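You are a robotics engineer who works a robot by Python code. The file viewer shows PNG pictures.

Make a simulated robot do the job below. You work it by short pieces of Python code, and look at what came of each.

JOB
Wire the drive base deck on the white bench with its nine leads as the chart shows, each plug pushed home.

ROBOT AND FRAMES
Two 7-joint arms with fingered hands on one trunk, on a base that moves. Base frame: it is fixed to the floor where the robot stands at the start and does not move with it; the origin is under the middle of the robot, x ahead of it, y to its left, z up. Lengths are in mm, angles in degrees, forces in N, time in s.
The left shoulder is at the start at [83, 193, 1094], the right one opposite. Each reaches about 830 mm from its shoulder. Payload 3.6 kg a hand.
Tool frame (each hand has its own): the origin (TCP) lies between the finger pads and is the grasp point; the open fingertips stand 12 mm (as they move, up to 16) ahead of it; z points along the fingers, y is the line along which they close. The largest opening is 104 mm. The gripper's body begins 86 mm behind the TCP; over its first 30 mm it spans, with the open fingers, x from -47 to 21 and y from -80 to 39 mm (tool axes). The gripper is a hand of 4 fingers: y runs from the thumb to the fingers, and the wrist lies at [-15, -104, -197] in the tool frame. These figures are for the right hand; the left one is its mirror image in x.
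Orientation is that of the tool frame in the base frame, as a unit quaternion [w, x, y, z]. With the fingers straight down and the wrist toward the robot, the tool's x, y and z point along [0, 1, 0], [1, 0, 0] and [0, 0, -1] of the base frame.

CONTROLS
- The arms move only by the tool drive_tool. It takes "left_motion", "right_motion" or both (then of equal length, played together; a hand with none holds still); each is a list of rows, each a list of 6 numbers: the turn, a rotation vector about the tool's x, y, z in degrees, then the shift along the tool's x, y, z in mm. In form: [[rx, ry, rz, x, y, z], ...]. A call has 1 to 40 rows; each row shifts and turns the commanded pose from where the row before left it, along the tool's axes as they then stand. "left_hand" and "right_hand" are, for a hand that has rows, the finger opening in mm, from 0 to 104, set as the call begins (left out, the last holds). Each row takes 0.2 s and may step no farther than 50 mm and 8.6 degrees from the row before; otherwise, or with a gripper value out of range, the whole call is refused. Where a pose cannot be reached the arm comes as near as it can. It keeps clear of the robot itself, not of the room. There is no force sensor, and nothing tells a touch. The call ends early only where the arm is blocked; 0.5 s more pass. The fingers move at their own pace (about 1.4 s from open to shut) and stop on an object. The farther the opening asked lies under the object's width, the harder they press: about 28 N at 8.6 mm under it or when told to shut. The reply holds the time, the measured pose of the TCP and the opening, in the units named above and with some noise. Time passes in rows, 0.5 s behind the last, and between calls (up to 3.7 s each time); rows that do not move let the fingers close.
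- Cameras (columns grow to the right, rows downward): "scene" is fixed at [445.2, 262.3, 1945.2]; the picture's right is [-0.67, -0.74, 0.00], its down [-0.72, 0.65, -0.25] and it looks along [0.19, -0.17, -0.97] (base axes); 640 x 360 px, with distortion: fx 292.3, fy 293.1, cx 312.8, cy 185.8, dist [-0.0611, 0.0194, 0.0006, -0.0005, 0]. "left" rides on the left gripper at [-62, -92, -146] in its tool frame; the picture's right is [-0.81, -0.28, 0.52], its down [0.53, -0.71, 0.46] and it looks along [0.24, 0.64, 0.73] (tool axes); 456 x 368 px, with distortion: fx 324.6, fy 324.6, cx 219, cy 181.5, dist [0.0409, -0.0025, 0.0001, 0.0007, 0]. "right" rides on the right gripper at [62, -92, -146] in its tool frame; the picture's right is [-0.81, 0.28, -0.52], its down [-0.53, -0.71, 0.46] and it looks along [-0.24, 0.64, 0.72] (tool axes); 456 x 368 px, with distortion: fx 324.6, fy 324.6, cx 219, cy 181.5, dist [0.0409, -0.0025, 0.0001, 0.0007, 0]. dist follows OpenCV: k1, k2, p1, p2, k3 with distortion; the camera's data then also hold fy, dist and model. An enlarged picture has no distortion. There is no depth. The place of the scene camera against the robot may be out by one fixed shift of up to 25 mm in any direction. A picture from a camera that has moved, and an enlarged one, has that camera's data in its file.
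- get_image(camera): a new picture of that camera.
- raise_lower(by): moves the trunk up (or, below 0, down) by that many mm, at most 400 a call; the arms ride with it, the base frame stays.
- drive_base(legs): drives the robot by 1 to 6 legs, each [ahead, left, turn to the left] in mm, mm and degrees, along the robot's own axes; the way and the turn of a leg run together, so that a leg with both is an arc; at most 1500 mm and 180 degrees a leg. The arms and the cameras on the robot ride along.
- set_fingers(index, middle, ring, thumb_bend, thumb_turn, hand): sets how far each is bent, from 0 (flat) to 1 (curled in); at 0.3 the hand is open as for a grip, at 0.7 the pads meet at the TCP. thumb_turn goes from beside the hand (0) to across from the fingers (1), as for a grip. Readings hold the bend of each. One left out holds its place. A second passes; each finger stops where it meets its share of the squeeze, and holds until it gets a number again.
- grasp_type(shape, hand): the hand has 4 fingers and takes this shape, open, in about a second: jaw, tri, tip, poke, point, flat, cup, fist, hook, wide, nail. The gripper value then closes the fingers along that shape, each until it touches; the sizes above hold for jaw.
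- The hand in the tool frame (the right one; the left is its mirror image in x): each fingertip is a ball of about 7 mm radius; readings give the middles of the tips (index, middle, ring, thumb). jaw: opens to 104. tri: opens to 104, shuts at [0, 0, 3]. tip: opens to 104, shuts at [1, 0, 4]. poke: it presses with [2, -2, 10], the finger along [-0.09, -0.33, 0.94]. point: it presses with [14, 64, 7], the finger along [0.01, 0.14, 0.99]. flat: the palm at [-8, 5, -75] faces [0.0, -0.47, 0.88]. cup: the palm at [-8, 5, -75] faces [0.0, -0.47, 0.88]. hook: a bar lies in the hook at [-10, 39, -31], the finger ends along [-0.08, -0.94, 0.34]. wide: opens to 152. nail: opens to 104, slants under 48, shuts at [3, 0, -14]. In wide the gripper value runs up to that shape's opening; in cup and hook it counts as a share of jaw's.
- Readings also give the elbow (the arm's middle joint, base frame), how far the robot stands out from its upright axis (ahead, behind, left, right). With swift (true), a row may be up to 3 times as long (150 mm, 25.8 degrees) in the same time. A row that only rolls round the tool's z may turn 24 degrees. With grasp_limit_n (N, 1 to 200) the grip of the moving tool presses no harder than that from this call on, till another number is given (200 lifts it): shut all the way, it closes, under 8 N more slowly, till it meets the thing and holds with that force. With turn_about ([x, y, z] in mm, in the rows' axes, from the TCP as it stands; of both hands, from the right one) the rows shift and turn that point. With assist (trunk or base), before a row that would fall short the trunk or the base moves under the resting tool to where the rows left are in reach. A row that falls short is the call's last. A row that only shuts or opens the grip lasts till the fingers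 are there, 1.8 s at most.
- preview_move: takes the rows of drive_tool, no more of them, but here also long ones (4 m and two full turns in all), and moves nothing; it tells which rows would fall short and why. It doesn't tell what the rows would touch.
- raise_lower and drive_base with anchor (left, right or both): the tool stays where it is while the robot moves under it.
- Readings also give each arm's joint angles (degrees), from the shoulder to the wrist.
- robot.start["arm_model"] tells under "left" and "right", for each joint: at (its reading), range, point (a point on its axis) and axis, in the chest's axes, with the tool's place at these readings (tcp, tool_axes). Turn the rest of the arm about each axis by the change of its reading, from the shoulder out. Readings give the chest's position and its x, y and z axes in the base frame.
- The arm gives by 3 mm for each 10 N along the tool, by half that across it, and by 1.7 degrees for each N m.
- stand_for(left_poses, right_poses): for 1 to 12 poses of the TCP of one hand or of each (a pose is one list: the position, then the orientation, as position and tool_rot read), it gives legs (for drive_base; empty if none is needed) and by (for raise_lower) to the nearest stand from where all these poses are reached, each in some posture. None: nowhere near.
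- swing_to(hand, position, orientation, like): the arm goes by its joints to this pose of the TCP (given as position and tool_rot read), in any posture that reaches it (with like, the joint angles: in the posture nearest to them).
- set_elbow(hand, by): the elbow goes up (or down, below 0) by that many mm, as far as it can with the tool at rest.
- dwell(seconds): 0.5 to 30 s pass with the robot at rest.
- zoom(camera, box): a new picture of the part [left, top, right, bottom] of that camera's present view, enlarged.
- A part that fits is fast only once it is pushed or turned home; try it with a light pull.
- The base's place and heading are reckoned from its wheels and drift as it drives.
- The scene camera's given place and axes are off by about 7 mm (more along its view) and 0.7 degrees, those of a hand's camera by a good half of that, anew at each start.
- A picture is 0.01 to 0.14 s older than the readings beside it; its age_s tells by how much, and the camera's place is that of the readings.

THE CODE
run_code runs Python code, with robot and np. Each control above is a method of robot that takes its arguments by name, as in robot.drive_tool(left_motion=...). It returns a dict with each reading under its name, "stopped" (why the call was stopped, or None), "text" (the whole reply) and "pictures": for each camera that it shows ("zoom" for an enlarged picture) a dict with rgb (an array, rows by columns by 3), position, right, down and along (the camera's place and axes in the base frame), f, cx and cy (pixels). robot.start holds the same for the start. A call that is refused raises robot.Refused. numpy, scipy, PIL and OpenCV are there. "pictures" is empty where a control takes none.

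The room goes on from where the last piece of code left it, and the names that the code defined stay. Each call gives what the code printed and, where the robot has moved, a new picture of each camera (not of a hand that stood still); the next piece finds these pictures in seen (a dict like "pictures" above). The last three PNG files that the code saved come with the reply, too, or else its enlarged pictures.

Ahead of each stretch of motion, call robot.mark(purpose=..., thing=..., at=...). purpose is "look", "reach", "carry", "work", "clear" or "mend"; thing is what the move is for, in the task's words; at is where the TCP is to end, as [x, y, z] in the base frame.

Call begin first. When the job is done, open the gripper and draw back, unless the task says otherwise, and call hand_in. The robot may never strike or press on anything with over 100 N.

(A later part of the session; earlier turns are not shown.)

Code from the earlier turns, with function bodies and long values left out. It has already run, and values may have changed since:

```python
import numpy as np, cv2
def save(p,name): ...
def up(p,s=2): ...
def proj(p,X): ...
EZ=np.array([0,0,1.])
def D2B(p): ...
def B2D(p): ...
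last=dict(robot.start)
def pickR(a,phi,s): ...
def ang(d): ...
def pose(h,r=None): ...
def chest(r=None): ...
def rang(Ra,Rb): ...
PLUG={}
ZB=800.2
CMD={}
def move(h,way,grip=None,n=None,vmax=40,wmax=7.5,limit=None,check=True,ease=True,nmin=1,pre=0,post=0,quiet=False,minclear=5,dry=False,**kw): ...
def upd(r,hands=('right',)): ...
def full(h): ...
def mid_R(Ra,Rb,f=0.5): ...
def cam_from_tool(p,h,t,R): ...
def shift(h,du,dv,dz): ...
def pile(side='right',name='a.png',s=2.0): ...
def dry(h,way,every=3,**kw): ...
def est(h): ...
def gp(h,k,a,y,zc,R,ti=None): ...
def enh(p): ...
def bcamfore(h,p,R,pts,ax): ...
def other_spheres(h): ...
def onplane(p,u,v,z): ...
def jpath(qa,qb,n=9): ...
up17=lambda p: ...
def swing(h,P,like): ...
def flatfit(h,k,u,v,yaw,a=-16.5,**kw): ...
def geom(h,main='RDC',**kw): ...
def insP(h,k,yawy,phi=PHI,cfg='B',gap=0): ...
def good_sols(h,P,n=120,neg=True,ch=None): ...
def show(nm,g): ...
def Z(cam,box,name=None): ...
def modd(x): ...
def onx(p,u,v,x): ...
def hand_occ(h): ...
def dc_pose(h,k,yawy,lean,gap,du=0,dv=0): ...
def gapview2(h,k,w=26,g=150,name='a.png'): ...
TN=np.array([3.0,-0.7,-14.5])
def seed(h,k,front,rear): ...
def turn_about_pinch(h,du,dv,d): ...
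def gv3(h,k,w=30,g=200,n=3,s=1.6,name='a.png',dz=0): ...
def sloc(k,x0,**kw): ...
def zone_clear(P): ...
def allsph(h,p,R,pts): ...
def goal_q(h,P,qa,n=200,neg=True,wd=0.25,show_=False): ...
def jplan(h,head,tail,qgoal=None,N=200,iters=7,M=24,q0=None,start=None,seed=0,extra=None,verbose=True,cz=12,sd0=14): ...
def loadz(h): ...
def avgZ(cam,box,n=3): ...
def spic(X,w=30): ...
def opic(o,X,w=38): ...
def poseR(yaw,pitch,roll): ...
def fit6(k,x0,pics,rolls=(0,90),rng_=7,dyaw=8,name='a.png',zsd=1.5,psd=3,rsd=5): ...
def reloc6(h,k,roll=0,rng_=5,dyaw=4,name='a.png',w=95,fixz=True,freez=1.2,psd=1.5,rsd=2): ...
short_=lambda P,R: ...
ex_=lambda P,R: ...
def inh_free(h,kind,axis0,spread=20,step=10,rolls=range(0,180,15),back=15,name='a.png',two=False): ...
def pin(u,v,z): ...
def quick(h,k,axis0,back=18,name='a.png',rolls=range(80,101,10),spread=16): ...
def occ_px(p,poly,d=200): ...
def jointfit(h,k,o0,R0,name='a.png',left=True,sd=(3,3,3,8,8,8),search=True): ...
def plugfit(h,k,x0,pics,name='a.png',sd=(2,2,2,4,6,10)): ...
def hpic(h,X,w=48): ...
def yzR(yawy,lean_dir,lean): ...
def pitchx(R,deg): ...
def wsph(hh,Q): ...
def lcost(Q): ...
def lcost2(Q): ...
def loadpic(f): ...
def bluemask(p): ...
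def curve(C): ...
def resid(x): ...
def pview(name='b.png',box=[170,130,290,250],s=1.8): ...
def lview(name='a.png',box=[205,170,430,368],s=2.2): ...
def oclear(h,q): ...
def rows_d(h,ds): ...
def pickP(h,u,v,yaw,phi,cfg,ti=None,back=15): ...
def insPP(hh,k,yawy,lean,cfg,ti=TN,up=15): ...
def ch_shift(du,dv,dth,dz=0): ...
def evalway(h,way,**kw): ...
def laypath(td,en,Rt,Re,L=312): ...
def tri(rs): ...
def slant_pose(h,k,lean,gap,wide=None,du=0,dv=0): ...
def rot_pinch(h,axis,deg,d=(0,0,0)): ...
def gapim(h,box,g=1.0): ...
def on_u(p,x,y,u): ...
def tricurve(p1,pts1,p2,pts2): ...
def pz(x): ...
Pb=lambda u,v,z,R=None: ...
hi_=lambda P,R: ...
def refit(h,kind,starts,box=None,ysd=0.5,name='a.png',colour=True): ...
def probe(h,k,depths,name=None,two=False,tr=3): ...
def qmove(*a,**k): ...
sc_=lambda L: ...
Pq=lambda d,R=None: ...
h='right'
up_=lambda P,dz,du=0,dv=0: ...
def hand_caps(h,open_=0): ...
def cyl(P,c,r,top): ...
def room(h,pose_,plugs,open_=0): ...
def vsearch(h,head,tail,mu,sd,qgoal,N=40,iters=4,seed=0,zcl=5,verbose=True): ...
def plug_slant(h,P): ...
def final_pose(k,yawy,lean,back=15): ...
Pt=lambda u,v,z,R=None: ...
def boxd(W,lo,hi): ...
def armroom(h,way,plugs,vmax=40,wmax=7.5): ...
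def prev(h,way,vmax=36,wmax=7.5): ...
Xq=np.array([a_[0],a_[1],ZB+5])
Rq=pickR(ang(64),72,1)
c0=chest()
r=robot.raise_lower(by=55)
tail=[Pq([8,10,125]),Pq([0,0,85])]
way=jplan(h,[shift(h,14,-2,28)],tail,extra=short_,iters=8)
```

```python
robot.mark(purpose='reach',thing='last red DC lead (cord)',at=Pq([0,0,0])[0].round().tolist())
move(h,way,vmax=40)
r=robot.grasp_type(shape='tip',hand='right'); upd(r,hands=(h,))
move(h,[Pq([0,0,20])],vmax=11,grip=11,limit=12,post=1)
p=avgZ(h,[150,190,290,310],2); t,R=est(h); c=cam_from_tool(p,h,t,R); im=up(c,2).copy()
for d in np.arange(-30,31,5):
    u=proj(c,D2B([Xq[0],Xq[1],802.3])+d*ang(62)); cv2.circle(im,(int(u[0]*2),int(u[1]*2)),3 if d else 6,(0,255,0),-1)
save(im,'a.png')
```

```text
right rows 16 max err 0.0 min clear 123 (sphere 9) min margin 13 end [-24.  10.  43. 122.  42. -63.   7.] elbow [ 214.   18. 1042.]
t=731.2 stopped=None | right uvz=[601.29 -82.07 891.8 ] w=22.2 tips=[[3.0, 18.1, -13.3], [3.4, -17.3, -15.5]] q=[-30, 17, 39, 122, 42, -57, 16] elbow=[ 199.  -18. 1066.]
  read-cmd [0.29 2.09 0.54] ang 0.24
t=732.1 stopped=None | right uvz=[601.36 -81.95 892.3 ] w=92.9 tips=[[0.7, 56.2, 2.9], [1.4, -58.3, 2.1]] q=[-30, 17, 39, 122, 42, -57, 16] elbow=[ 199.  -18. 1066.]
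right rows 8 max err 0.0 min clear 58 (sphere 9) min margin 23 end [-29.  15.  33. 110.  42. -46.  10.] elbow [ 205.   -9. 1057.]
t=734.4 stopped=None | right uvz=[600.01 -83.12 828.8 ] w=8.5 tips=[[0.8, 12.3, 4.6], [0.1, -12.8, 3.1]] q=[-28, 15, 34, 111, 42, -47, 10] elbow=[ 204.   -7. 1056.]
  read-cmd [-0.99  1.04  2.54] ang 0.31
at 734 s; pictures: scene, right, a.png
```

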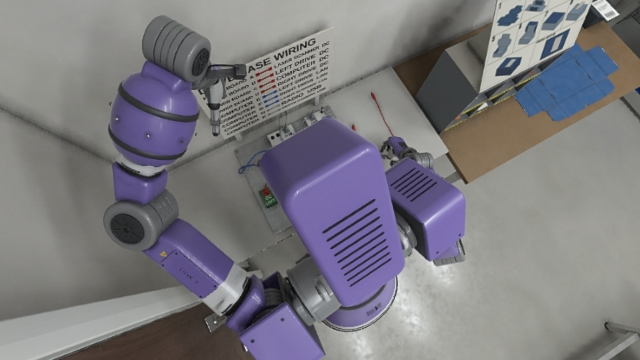

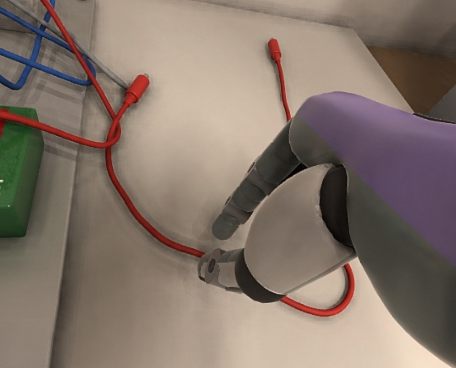

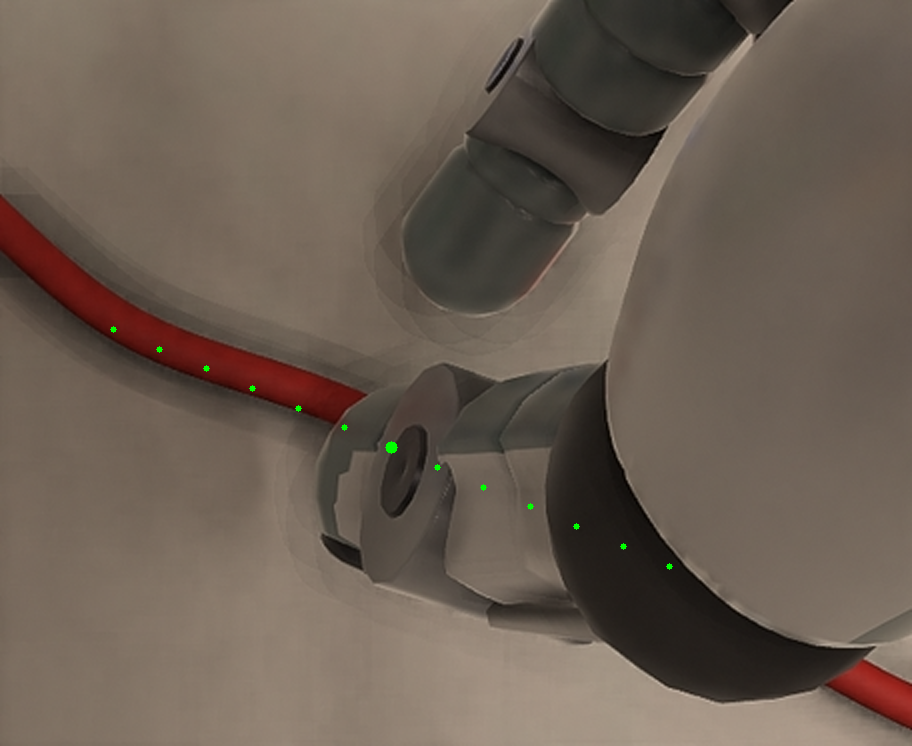

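```python
save(up(avgZ(h,[40,50,190,175],2),2),'b.png')
Xq=Xq+[2.3,-1.1,0]
move(h,[Pq([0,0,8]),Pq([0,0,0])],vmax=8,minclear=-8)
save(up(avgZ(h,[160,200,280,300],1),2),'a.png'); print(last['right_fingertips'])
```

```text
right rows 4 max err 0.0 min clear 38 (sphere 9) min margin 34 end [-27.  16.  31. 106.  42. -43.   8.] elbow [ 211.   -9. 1054.]
t=735.7 stopped=None | right uvz=[603.39 -84.63 811.6 ] w=9.0 tips=[[0.8, 12.3, 4.6], [0.2, -13.7, 3.3]] q=[-27, 15, 32, 108, 42, -45, 8] elbow=[ 210.   -4. 1053.]
  read-cmd [0.09 0.63 5.34] ang 0.23
[[0.8, 12.3, 4.6], [-9.0, -3.9, -46.5], [-25.3, -7.3, -54.3], [0.2, -13.7, 3.3]]
at 736 s; pictures: scene, right, b.png, a.png
```

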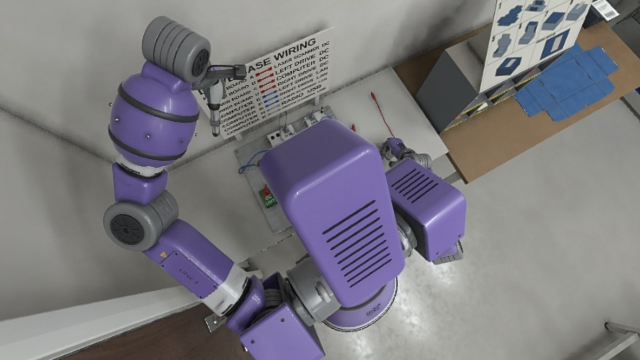

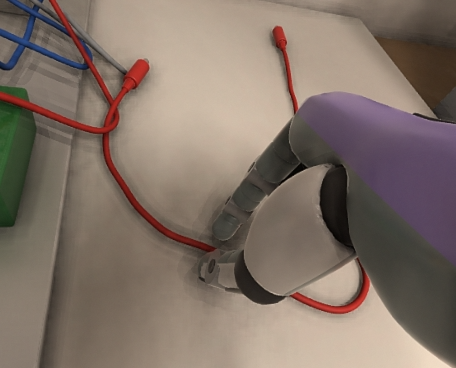

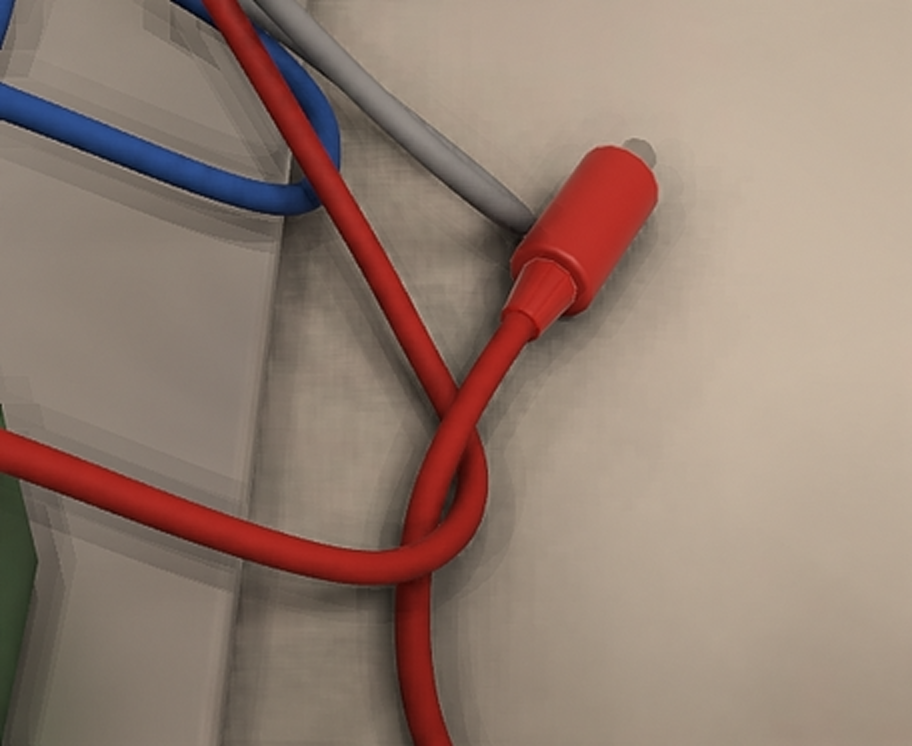

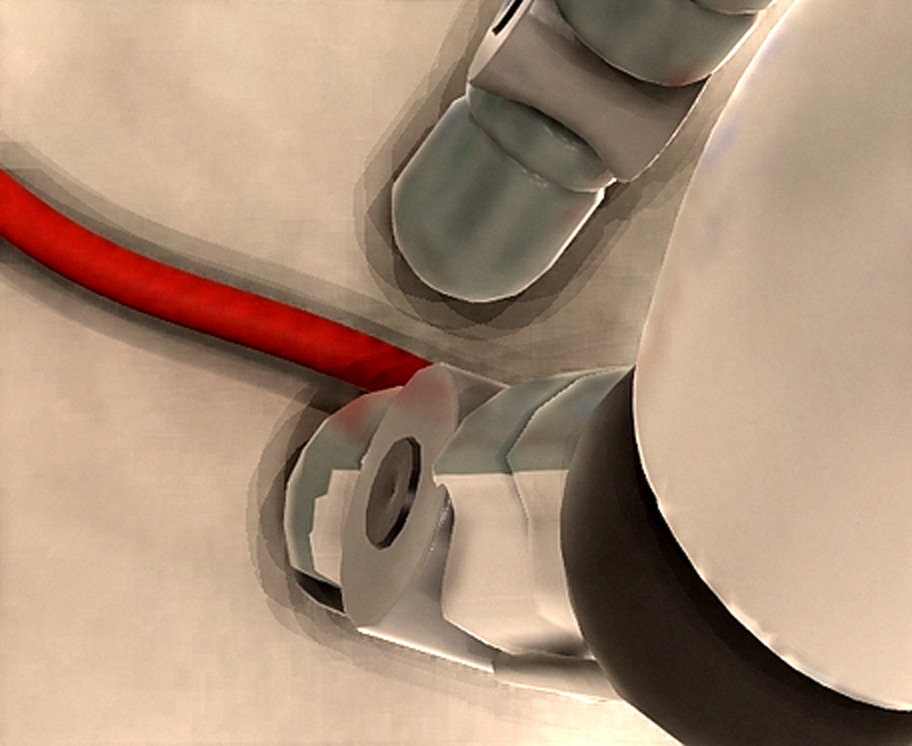

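```python
move(h,[shift(h,0,0,1.2)],vmax=2,grip=0,limit=12,post=3,minclear=-8); print(last['right_fingertips'])
robot.mark(purpose='work',thing='last red DC lead (draw it out from under lead D)',at=Pq([-70,-147,12])[0].round().tolist())
move(h,[shift(h,-2,-1,7),shift(h,-14,-7,14)],vmax=7,minclear=-8)
save(up(avgZ(h,[160,200,280,300],1),2),'a.png'); print(last['right_fingertips'])
```

```text
right rows 1 max err 0.0 min clear 39 (sphere 9) min margin 38 end [-27.  15.  32. 106.  43. -44.   8.] elbow [ 212.   -6. 1052.]
t=736.9 stopped=None | right uvz=[601.1  -83.77 812.3 ] w=0.2 tips=[[1.2, 1.5, 3.3], [1.2, -7.9, 2.9]] q=[-27, 15, 32, 108, 42, -45, 8] elbow=[ 210.   -4. 1053.]
  read-cmd [-2.2   1.49  4.84] ang 0.31
[[1.2, 1.5, 3.3], [-8.4, -4.1, -50.7], [-25.0, -6.5, -60.2], [1.2, -7.9, 2.9]]
right rows 5 max err 0.0 min clear 42 (sphere 9) min margin 35 end [-30.  16.  34. 109.  45. -44.   8.] elbow [ 197.  -13. 1063.]
t=738.2 stopped=None | right uvz=[588.99 -90.9  823.7 ] w=0.2 tips=[[1.9, 2.4, 2.7], [-0.5, -6.9, 3.0]] q=[-30, 15, 34, 110, 44, -45, 8] elbow=[ 196.   -8. 1060.]
  read-cmd [-0.31  1.37  2.24] ang 0.23
[[1.9, 2.4, 2.7], [-9.2, -3.3, -58.9], [-24.6, -4.3, -65.8], [-0.5, -6.9, 3.0]]
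at 738 s; pictures: scene, right, a.png
```

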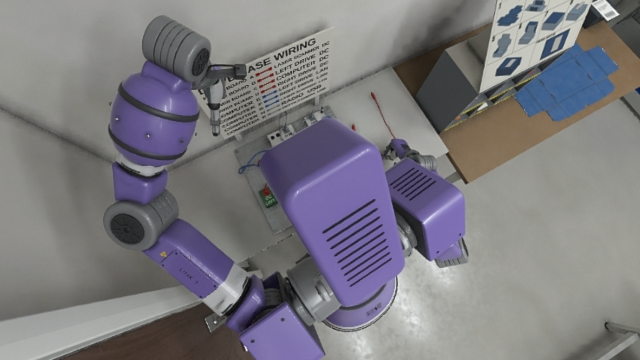

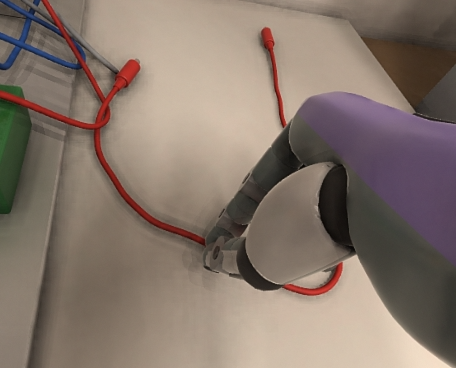

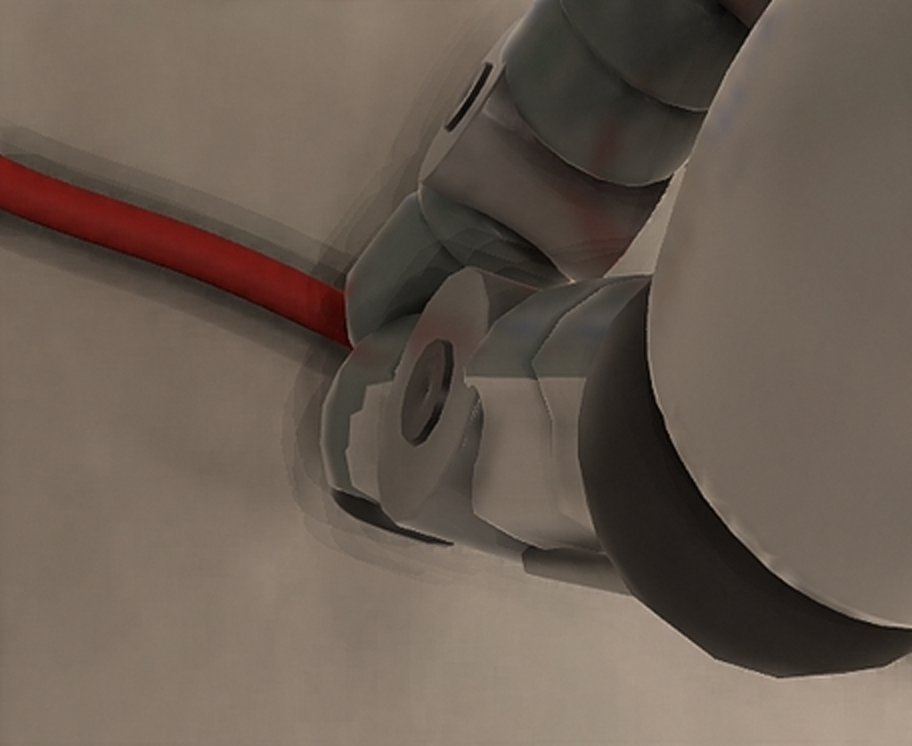

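```python
T=pile('right','a.png',2.2)
t,R=pose(h); c=cam_from_tool(full(h),h,t+D2B([1.3,0,1.2]),R)
for px in [(204,241),(180,231),(160,224),(130,200),(100,155),(130,70)]: print(onplane(c,*px,802.3))
print(Xq)
```

```text
[603.25 -86.57 802.3 ]
[610.81 -72.08 802.3 ]
[616.18 -59.95 802.3 ]
[634.31 -41.97 802.3 ]
[671.64 -22.39 802.3 ]
[772.46 -43.23 802.3 ]
[605.96 -83.51 805.2 ]
at 738 s; pictures: a.png
```

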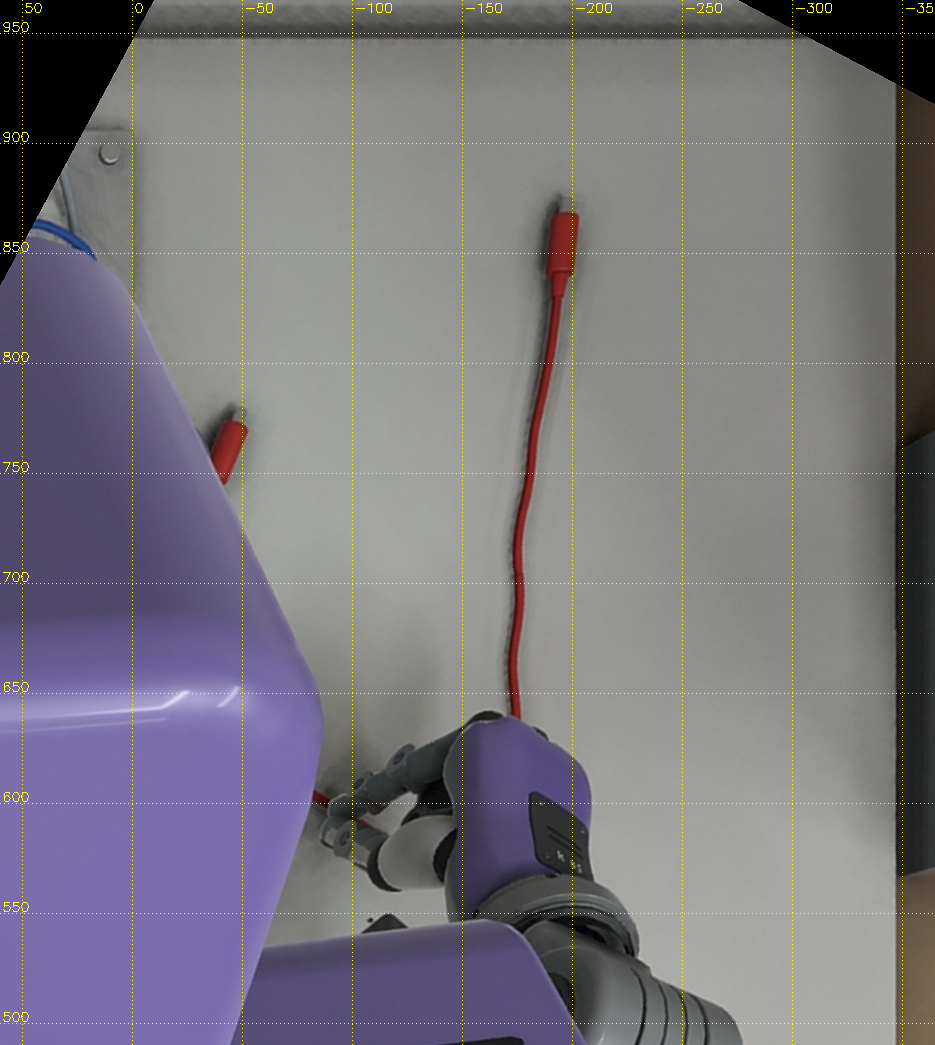

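```python
mid=np.array(last[h+'_fingertips'])[[0,3]].mean(0); zc=Pq([0,0,1.8])[0][2]
def Pm(u,v,dz=0,R=Rq):
    p=D2B([u-1.0,v-1.2,0])-R@mid; p[2]=zc+dz; return p,Pq([0,0,0])[1] if R is Rq else R
robot.mark(purpose='mend',thing='last red DC lead (slide it out from under lead D)',at=Pm(575,-110)[0].round().tolist())
move(h,[Pm(602,-88.7,8),Pm(602,-88.7,0)],vmax=6,minclear=-8)
save(up(avgZ(h,[160,200,280,300],1),2),'a.png')
move(h,[Pm(572,-111,0)],vmax=9,minclear=-8)
t,R=pose(h); c=cam_from_tool(full(h),h,t+D2B([1.3,0,1.2]),R); print(proj(c,D2B([772.5,-43.2,802.3])))
```

```text
right rows 6 max err 0.0 min clear 39 (sphere 9) min margin 35 end [-28.  17.  32. 106.  44. -43.   8.] elbow [ 212.  -14. 1057.]
t=739.7 stopped=None | right uvz=[600.73 -90.78 811.9 ] w=0.2 tips=[[1.9, 2.4, 2.7], [-0.5, -6.7, 3.2]] q=[-28, 16, 33, 107, 44, -44, 8] elbow=[ 209.  -11. 1057.]
  read-cmd [-1.62  1.49  3.84] ang 0.18
right rows 6 max err 0.0 min clear 39 (sphere 9) min margin 33 end [-33.  18.  35. 104.  52. -40.   2.] elbow [ 191.  -23. 1072.]
t=741.2 stopped=None | right uvz=[ 573.39 -112.23  810.8 ] w=0.2 tips=[[2.4, 3.5, 3.9], [0.3, -5.4, 2.0]] q=[-33, 18, 35, 105, 52, -40, 3] elbow=[ 191.  -23. 1070.]
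  read-cmd [1.04 2.35 2.74] ang 0.35
[104.77  44.48]
at 741 s; pictures: scene, right, a.png
```

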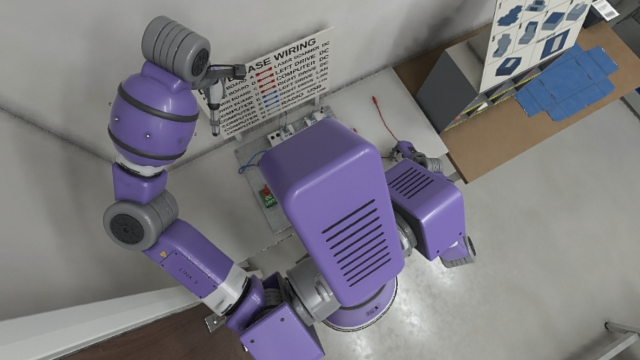

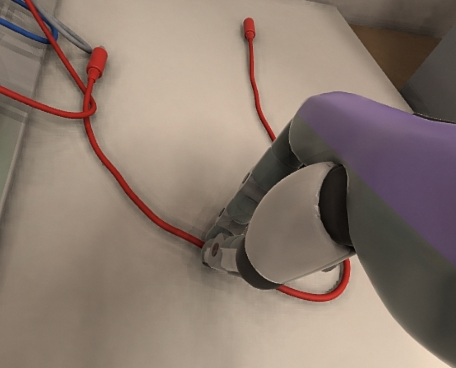

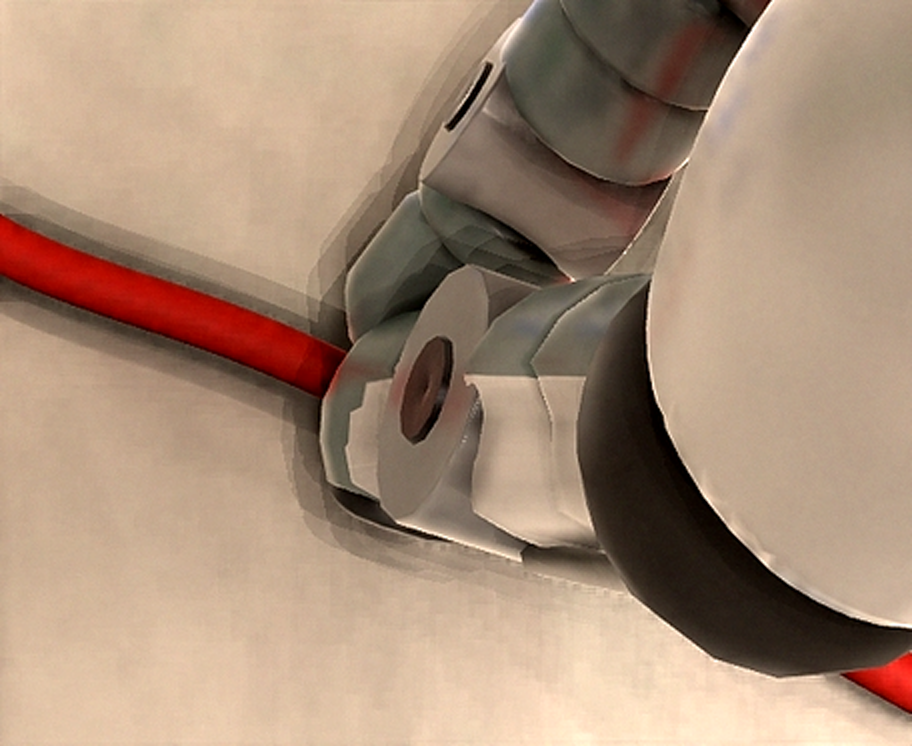

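```python
print(onplane(c,97,63,806))
robot.mark(purpose='work',thing='last red DC lead (slide it out from under lead D)',at=Pm(522,-155)[0].round().tolist())
move(h,[Pm(545,-132,-0.8),Pm(524,-156,-0.8)],vmax=11,minclear=-8)
t,R=pose(h); c=cam_from_tool(full(h),h,t+D2B([1.3,0,1.2]),R); save(up(avgZ(h,[0,20,220,200],1),2),'a.png')
```

```text
[738.82 -38.58 806.  ]
right rows 8 max err 0.0 min clear 39 (sphere 9) min margin 28 end [-38.  18.  41.  99.  68. -39. -13.] elbow [ 171.  -32. 1092.]
t=743.2 stopped=None | right uvz=[ 527.04 -157.83  812.4 ] w=0.2 tips=[[2.4, 3.5, 3.9], [2.7, -4.4, 3.0]] q=[-40, 21, 39, 100, 69, -36, -10] elbow=[ 169.  -41. 1104.]
  read-cmd [2.7  1.74 5.14] ang 0.44
at 743 s; pictures: scene, right, a.png
```

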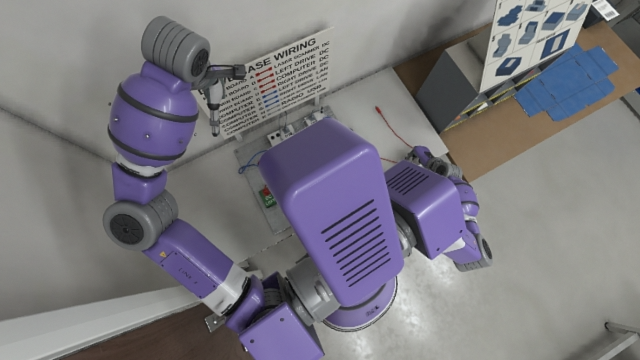

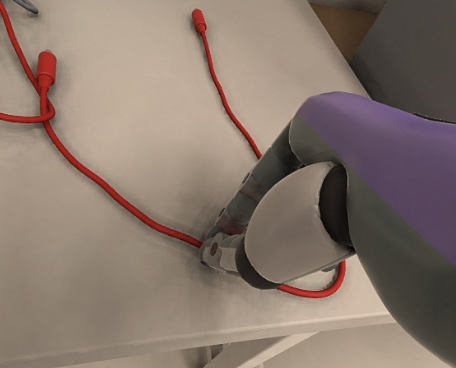

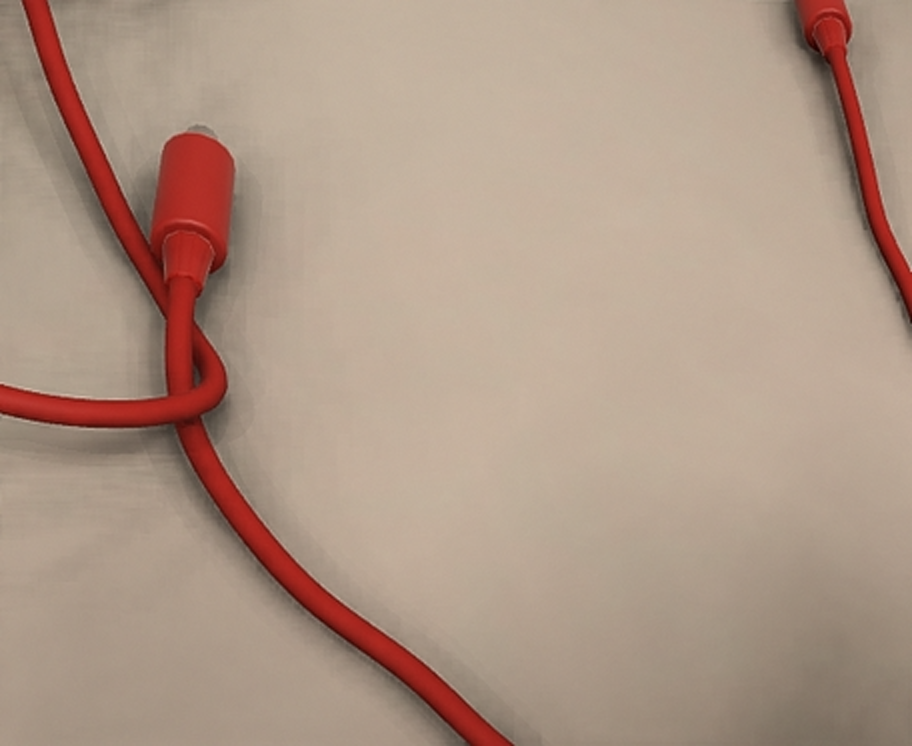

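```python
print('plug',onplane(c,47,68,808),'crossing',onplane(c,46,119,808),'r1b',onplane(c,199,21,806))
for px in [(70,160),(100,183),(140,218),(190,241),(290,290),(330,290),(342,265),(260,157),(222,95)]: print(px,onplane(c,*px,802.3).round())
T=pile('right','a.png',2.2)
```

```text
plug [678.8  -51.39 808.  ] crossing [625.02 -57.07 808.  ] r1b [ 789.7  -181.22  806.  ]
(70, 160) [596. -73. 802.]
(100, 183) [578. -91. 802.]
(140, 218) [ 553. -114.  802.]
(190, 241) [ 536. -142.  802.]
(290, 290) [ 503. -196.  802.]
(330, 290) [ 501. -221.  802.]
(342, 265) [ 515. -236.  802.]
(260, 157) [ 604. -204.  802.]
(222, 95) [ 675. -187.  802.]
at 743 s; pictures: a.png
```

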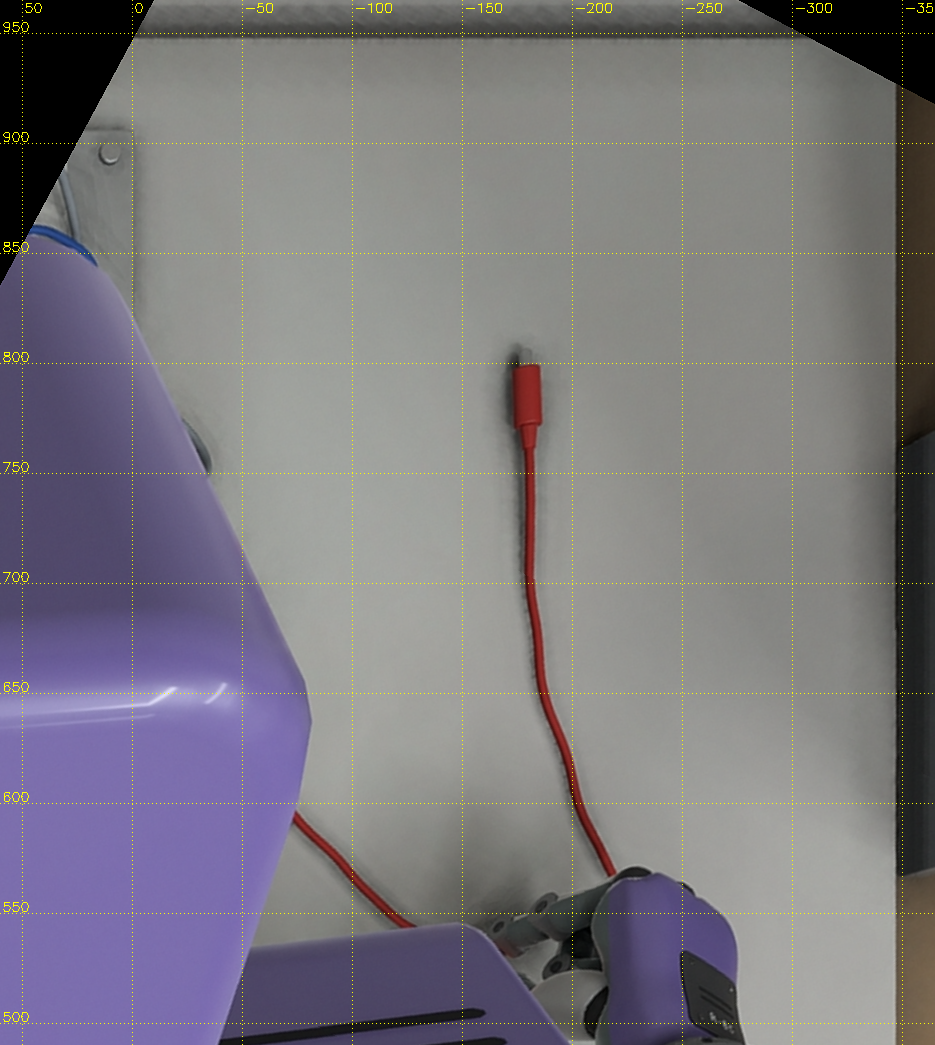

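```python
robot.mark(purpose='work',thing='last red DC lead (slide it out from under lead D)',at=Pm(538,-228)[0].round().tolist())
move(h,[Pm(524,-190,-0.8),Pm(538,-228,-0.8)],vmax=11,minclear=-8)
t,R=pose(h); c=cam_from_tool(full(h),h,t+D2B([1.3,0,1.2]),R); save(up(avgZ(h,[0,20,220,200],1),2),'a.png')
```

```text
right rows 9 max err 0.0 min clear 39 (sphere 9) min margin 26 end [-31.  26.  46.  84.  78. -44. -25.] elbow [ 213.  -65. 1086.]
t=745.5 stopped=None | right uvz=[ 538.32 -228.96  811.  ] w=0.2 tips=[[2.4, 3.5, 3.9], [2.7, -6.6, 3.5]] q=[-36, 30, 42, 84, 83, -39, -22] elbow=[ 205.  -83. 1108.]
  read-cmd [-0.03  2.62  3.74] ang 0.22
at 745 s; pictures: scene, right, a.png
```

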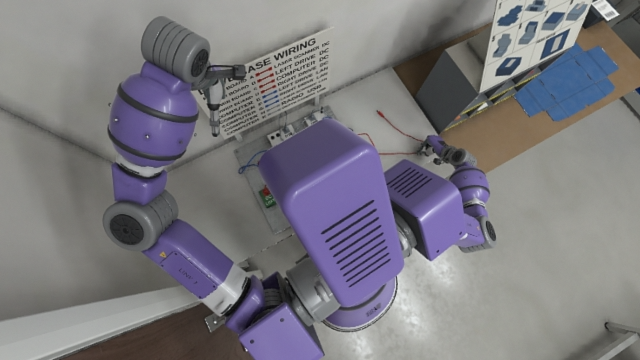

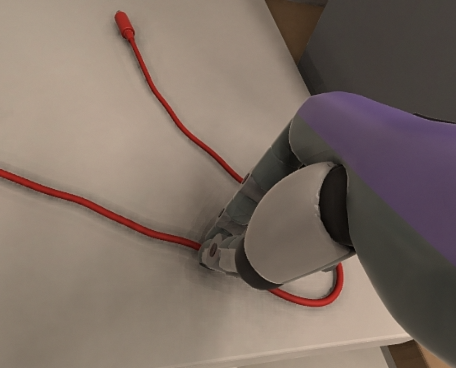

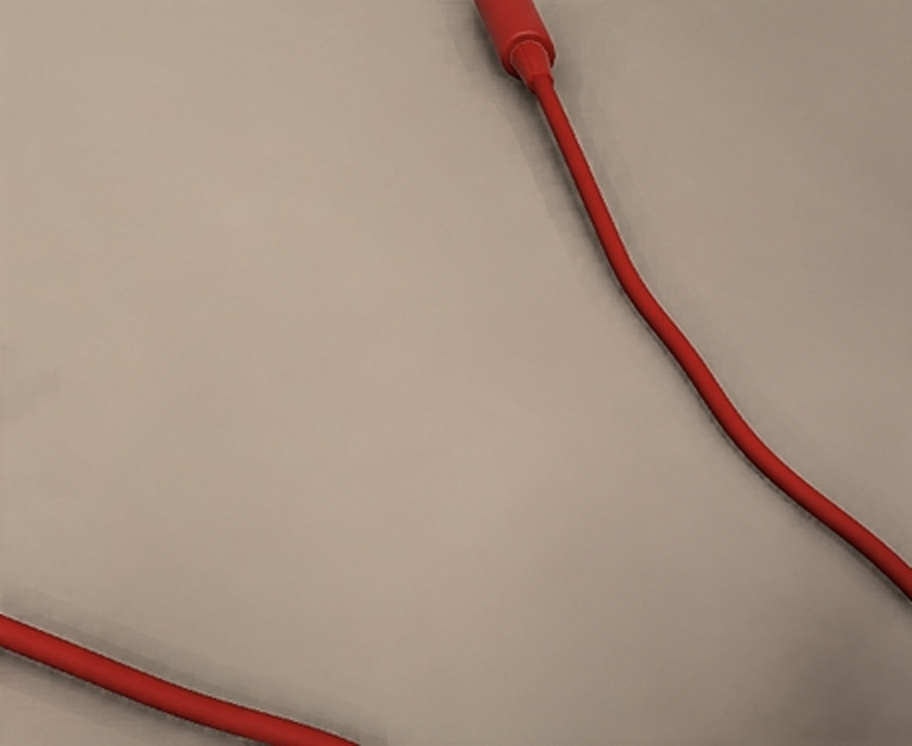

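```python
T=pile('right','a.png',2.2); save(up(avgZ('scene',[345,110,435,180],2),2),'b.png'); save(up(avgZ('left',[376,0,456,80],2),2),'c.png')
```

```text
at 745 s; pictures: a.png, b.png, c.png
```

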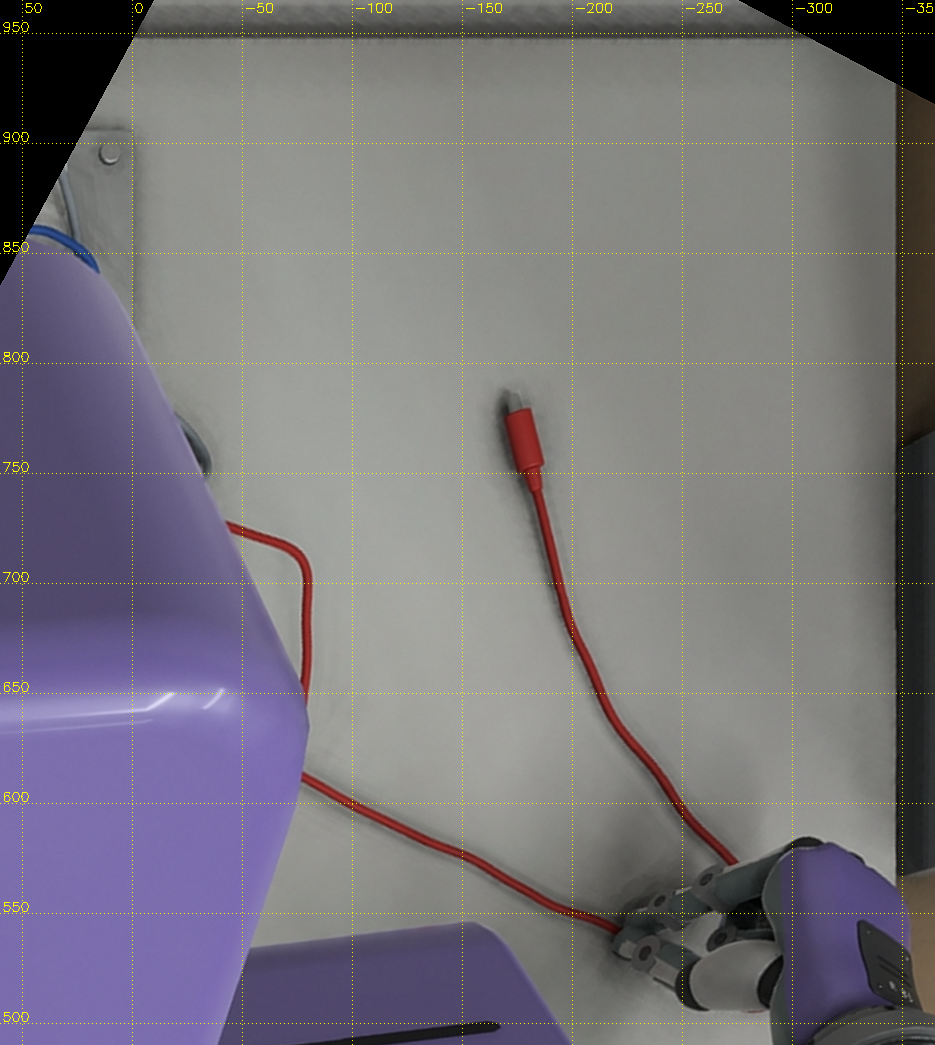

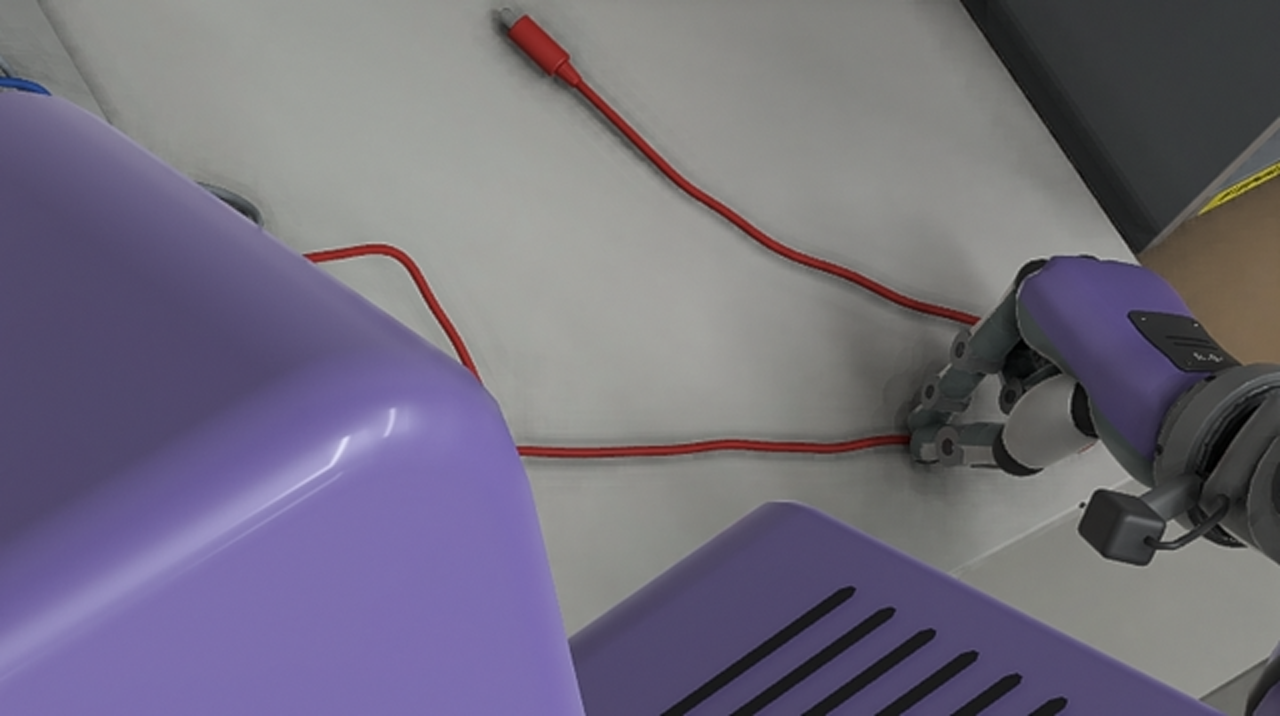

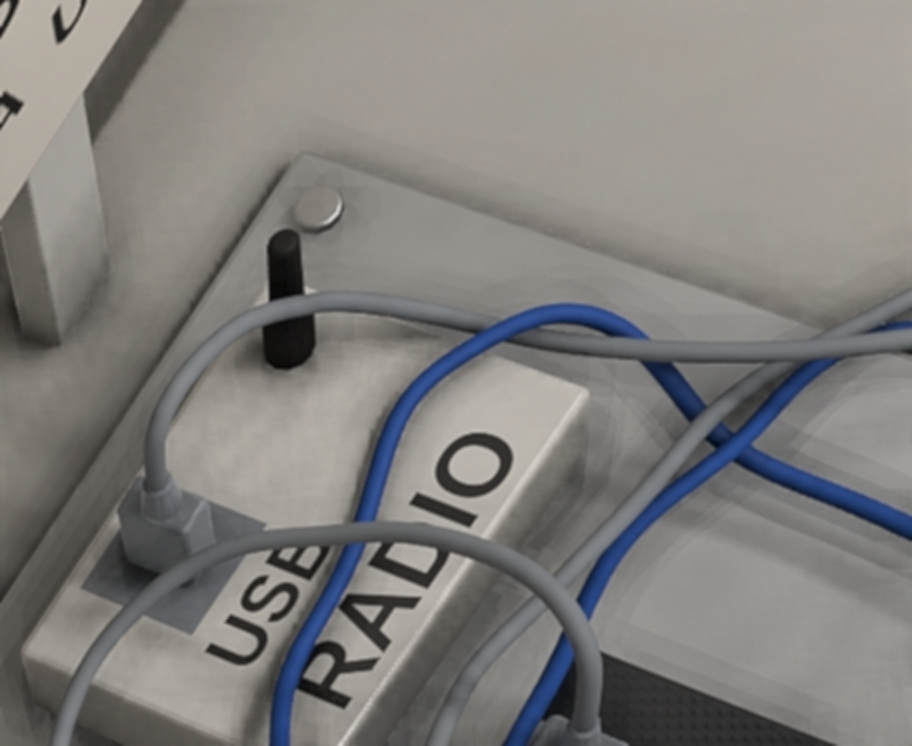

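```python
way=[Pm(511,-290,-0.8)]; print(evalway(h,way,vmax=11))
robot.mark(purpose='work',thing='last red DC lead (slide it out from under lead D)',at=way[-1][0].round().tolist())
move(h,way,vmax=11,minclear=-8)
T=pile('right','a.png',2.2); save(up(avgZ('scene',[345,110,435,180],2),2),'b.png')
```

```text
{'n': 8, 'err': np.float64(0.0), 'clear': 39, 'marg': 32, 'q6': 40, 'oc': 466, 'cam': 0, 'dq': 3, 'end': array([-29.,  32.,  50.,  67.,  90., -49., -40.])}
right rows 8 max err 0.0 min clear 39 (sphere 9) min margin 32 end [-29.  32.  50.  67.  90. -49. -40.] elbow [ 235.  -92. 1098.]
t=747.5 stopped=None | right uvz=[ 513.26 -291.21  811.8 ] w=0.2 tips=[[2.4, 3.5, 3.9], [2.7, -6.6, 3.5]] q=[-32, 34, 48, 68, 94, -46, -39] elbow=[ 228. -100. 1107.]
  read-cmd [1.91 2.37 4.54] ang 0.33
at 747 s; pictures: scene, right, a.png, b.png
```

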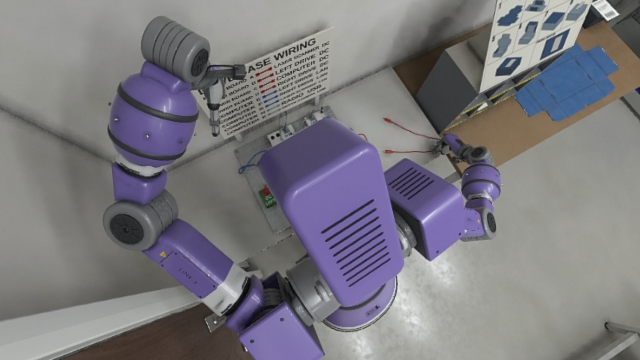

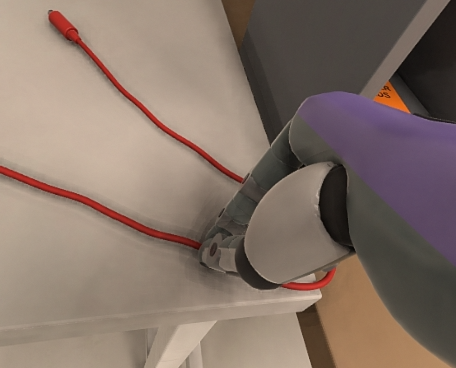

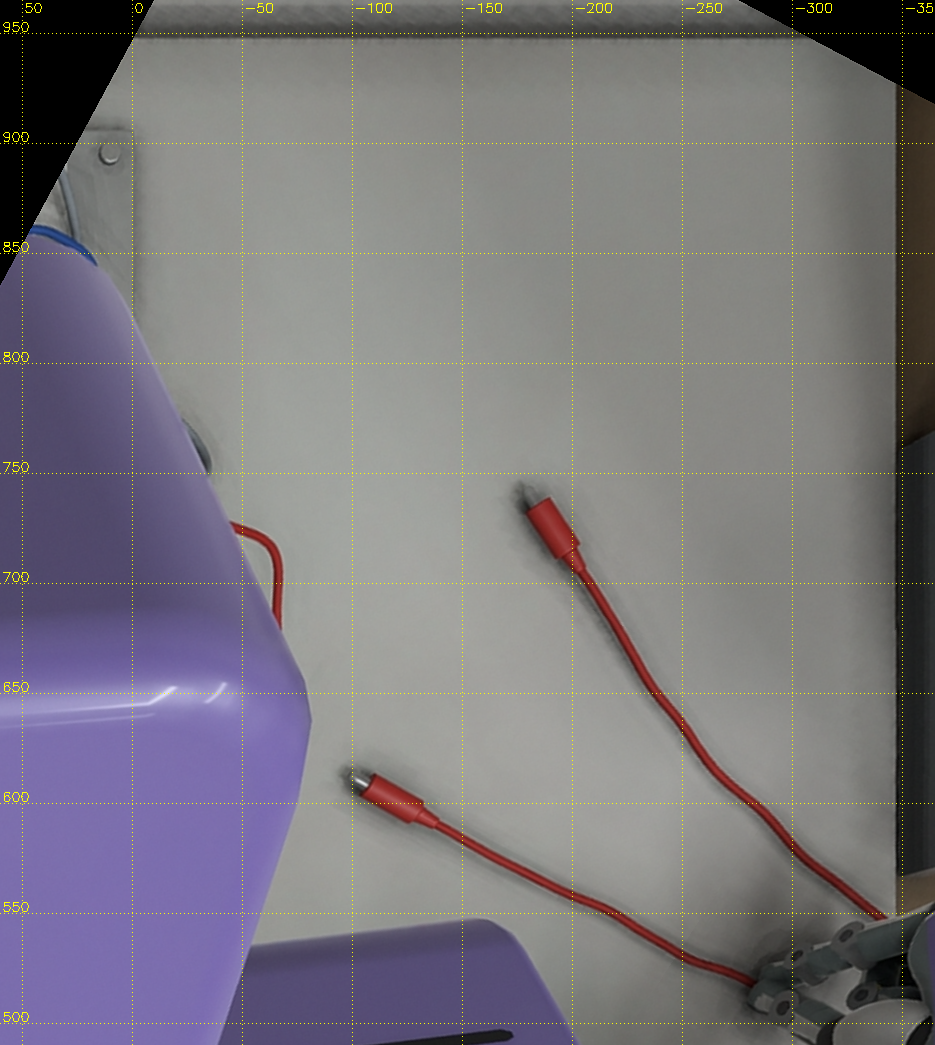

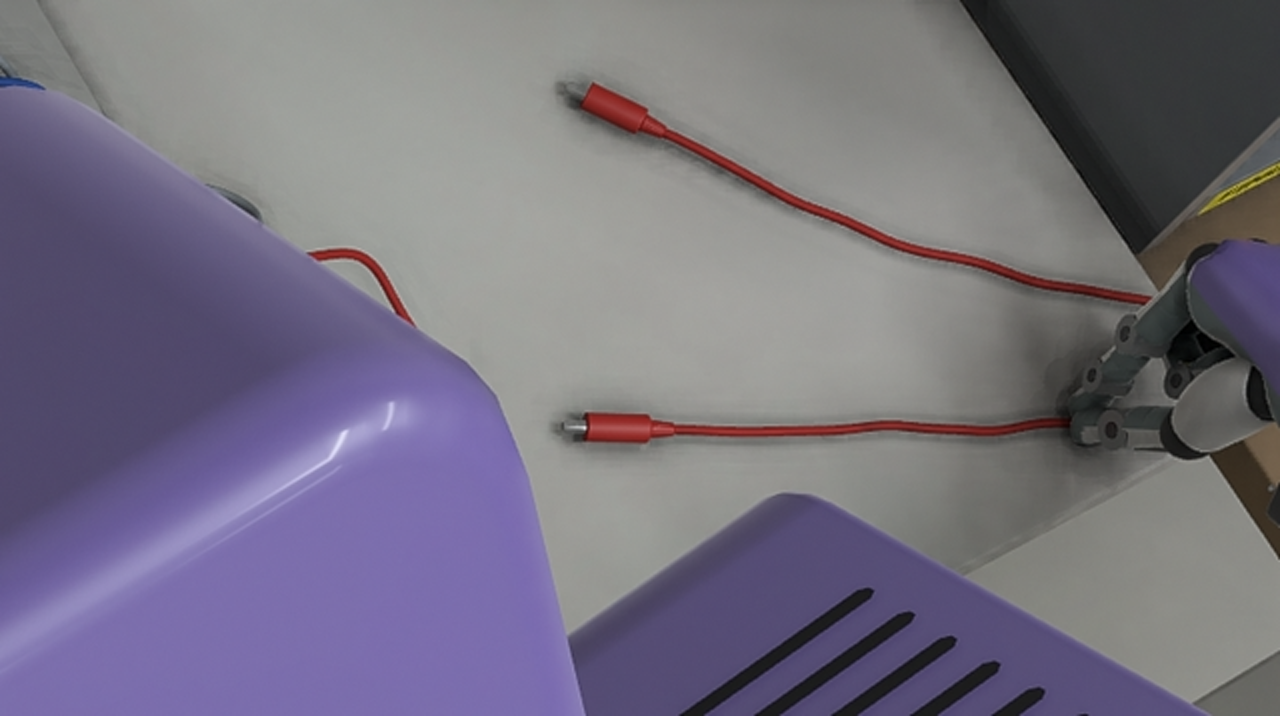

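```python
k='r1a'; X=D2B([603,-119,806]); r=fit6(k,(609,-107,62),[spic(X,26)],rolls=(0,),name='b.png',zsd=.1,psd=.5,rng_=4); PLUG[k]=np.r_[r[0][0]+1.5,r[0][1]-1,ZB+6,r[0][3]]
PHIn=61; Rn=pitchx(pickR(ang(PLUG[k][3]),PHIn,1),2.0); P=gp(h,k,-17.5,0,6.3,Rn,ti=TN)
way=[shift(h,0,3,22),(D2B([555,-210,868]),mid_R(CMD[h][1],Rn,.6)),up_(P,85)]
print(evalway(h,way+[P]))
robot.mark(purpose='reach',thing='red DC lead plug for socket C',at=P[0].round().tolist())
qmove(h,way,vmax=32,grip=22,minclear=-8)
r=robot.grasp_type(shape='nail',hand='right'); upd(r,hands=(h,))
move(h,[up_(P,24)],vmax=12,grip=22,limit=10,post=1)
x=reloc6(h,k,0,fixz=False,psd=4,rng_=7)
```

```text
r1a roll 0 [ 607.77 -105.19  806.17   60.38   -0.2    18.91] score 0.64 0.72
{'n': 10, 'err': np.float64(0.0), 'clear': 13, 'marg': 28, 'q6': 35, 'oc': 446, 'cam': 0, 'dq': 8, 'end': array([-27.,  19.,  34.,  92.,  70., -35.,  -9.])}
t=750.6 stopped=None | right uvz=[ 603.5  -114.95  874.  ] w=98.6 tips=[[0.2, 57.8, 2.9], [-0.1, -59.3, 1.3]] q=[-37, 24, 38, 110, 63, -38, 12] elbow=[ 188.  -53. 1098.]
right rows 7 max err 0.0 min clear 37 (sphere 9) min margin 30 end [-31.  21.  34.  98.  69. -34.  -2.] elbow [ 207.  -38. 1073.]
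t=752.7 stopped=None | right uvz=[ 601.31 -117.27  814.4 ] w=23.1 tips=[[2.7, 15.6, -14.6], [2.7, -20.2, -15.8]] q=[-33, 24, 32, 98, 69, -31, 1] elbow=[ 205.  -53. 1082.]
  read-cmd [-0.68  1.02  0.97] ang 0.35
r1a [ 607.04 -107.03  807.99   58.21    1.78   -0.88] dz 1.81 +- 0.44 score 0.78 0.95 tips(a,left,up) [-15.56 -18.41  28.93 -16.9   17.38  28.88]
at 753 s; pictures: scene, right, b.png, a.png
```

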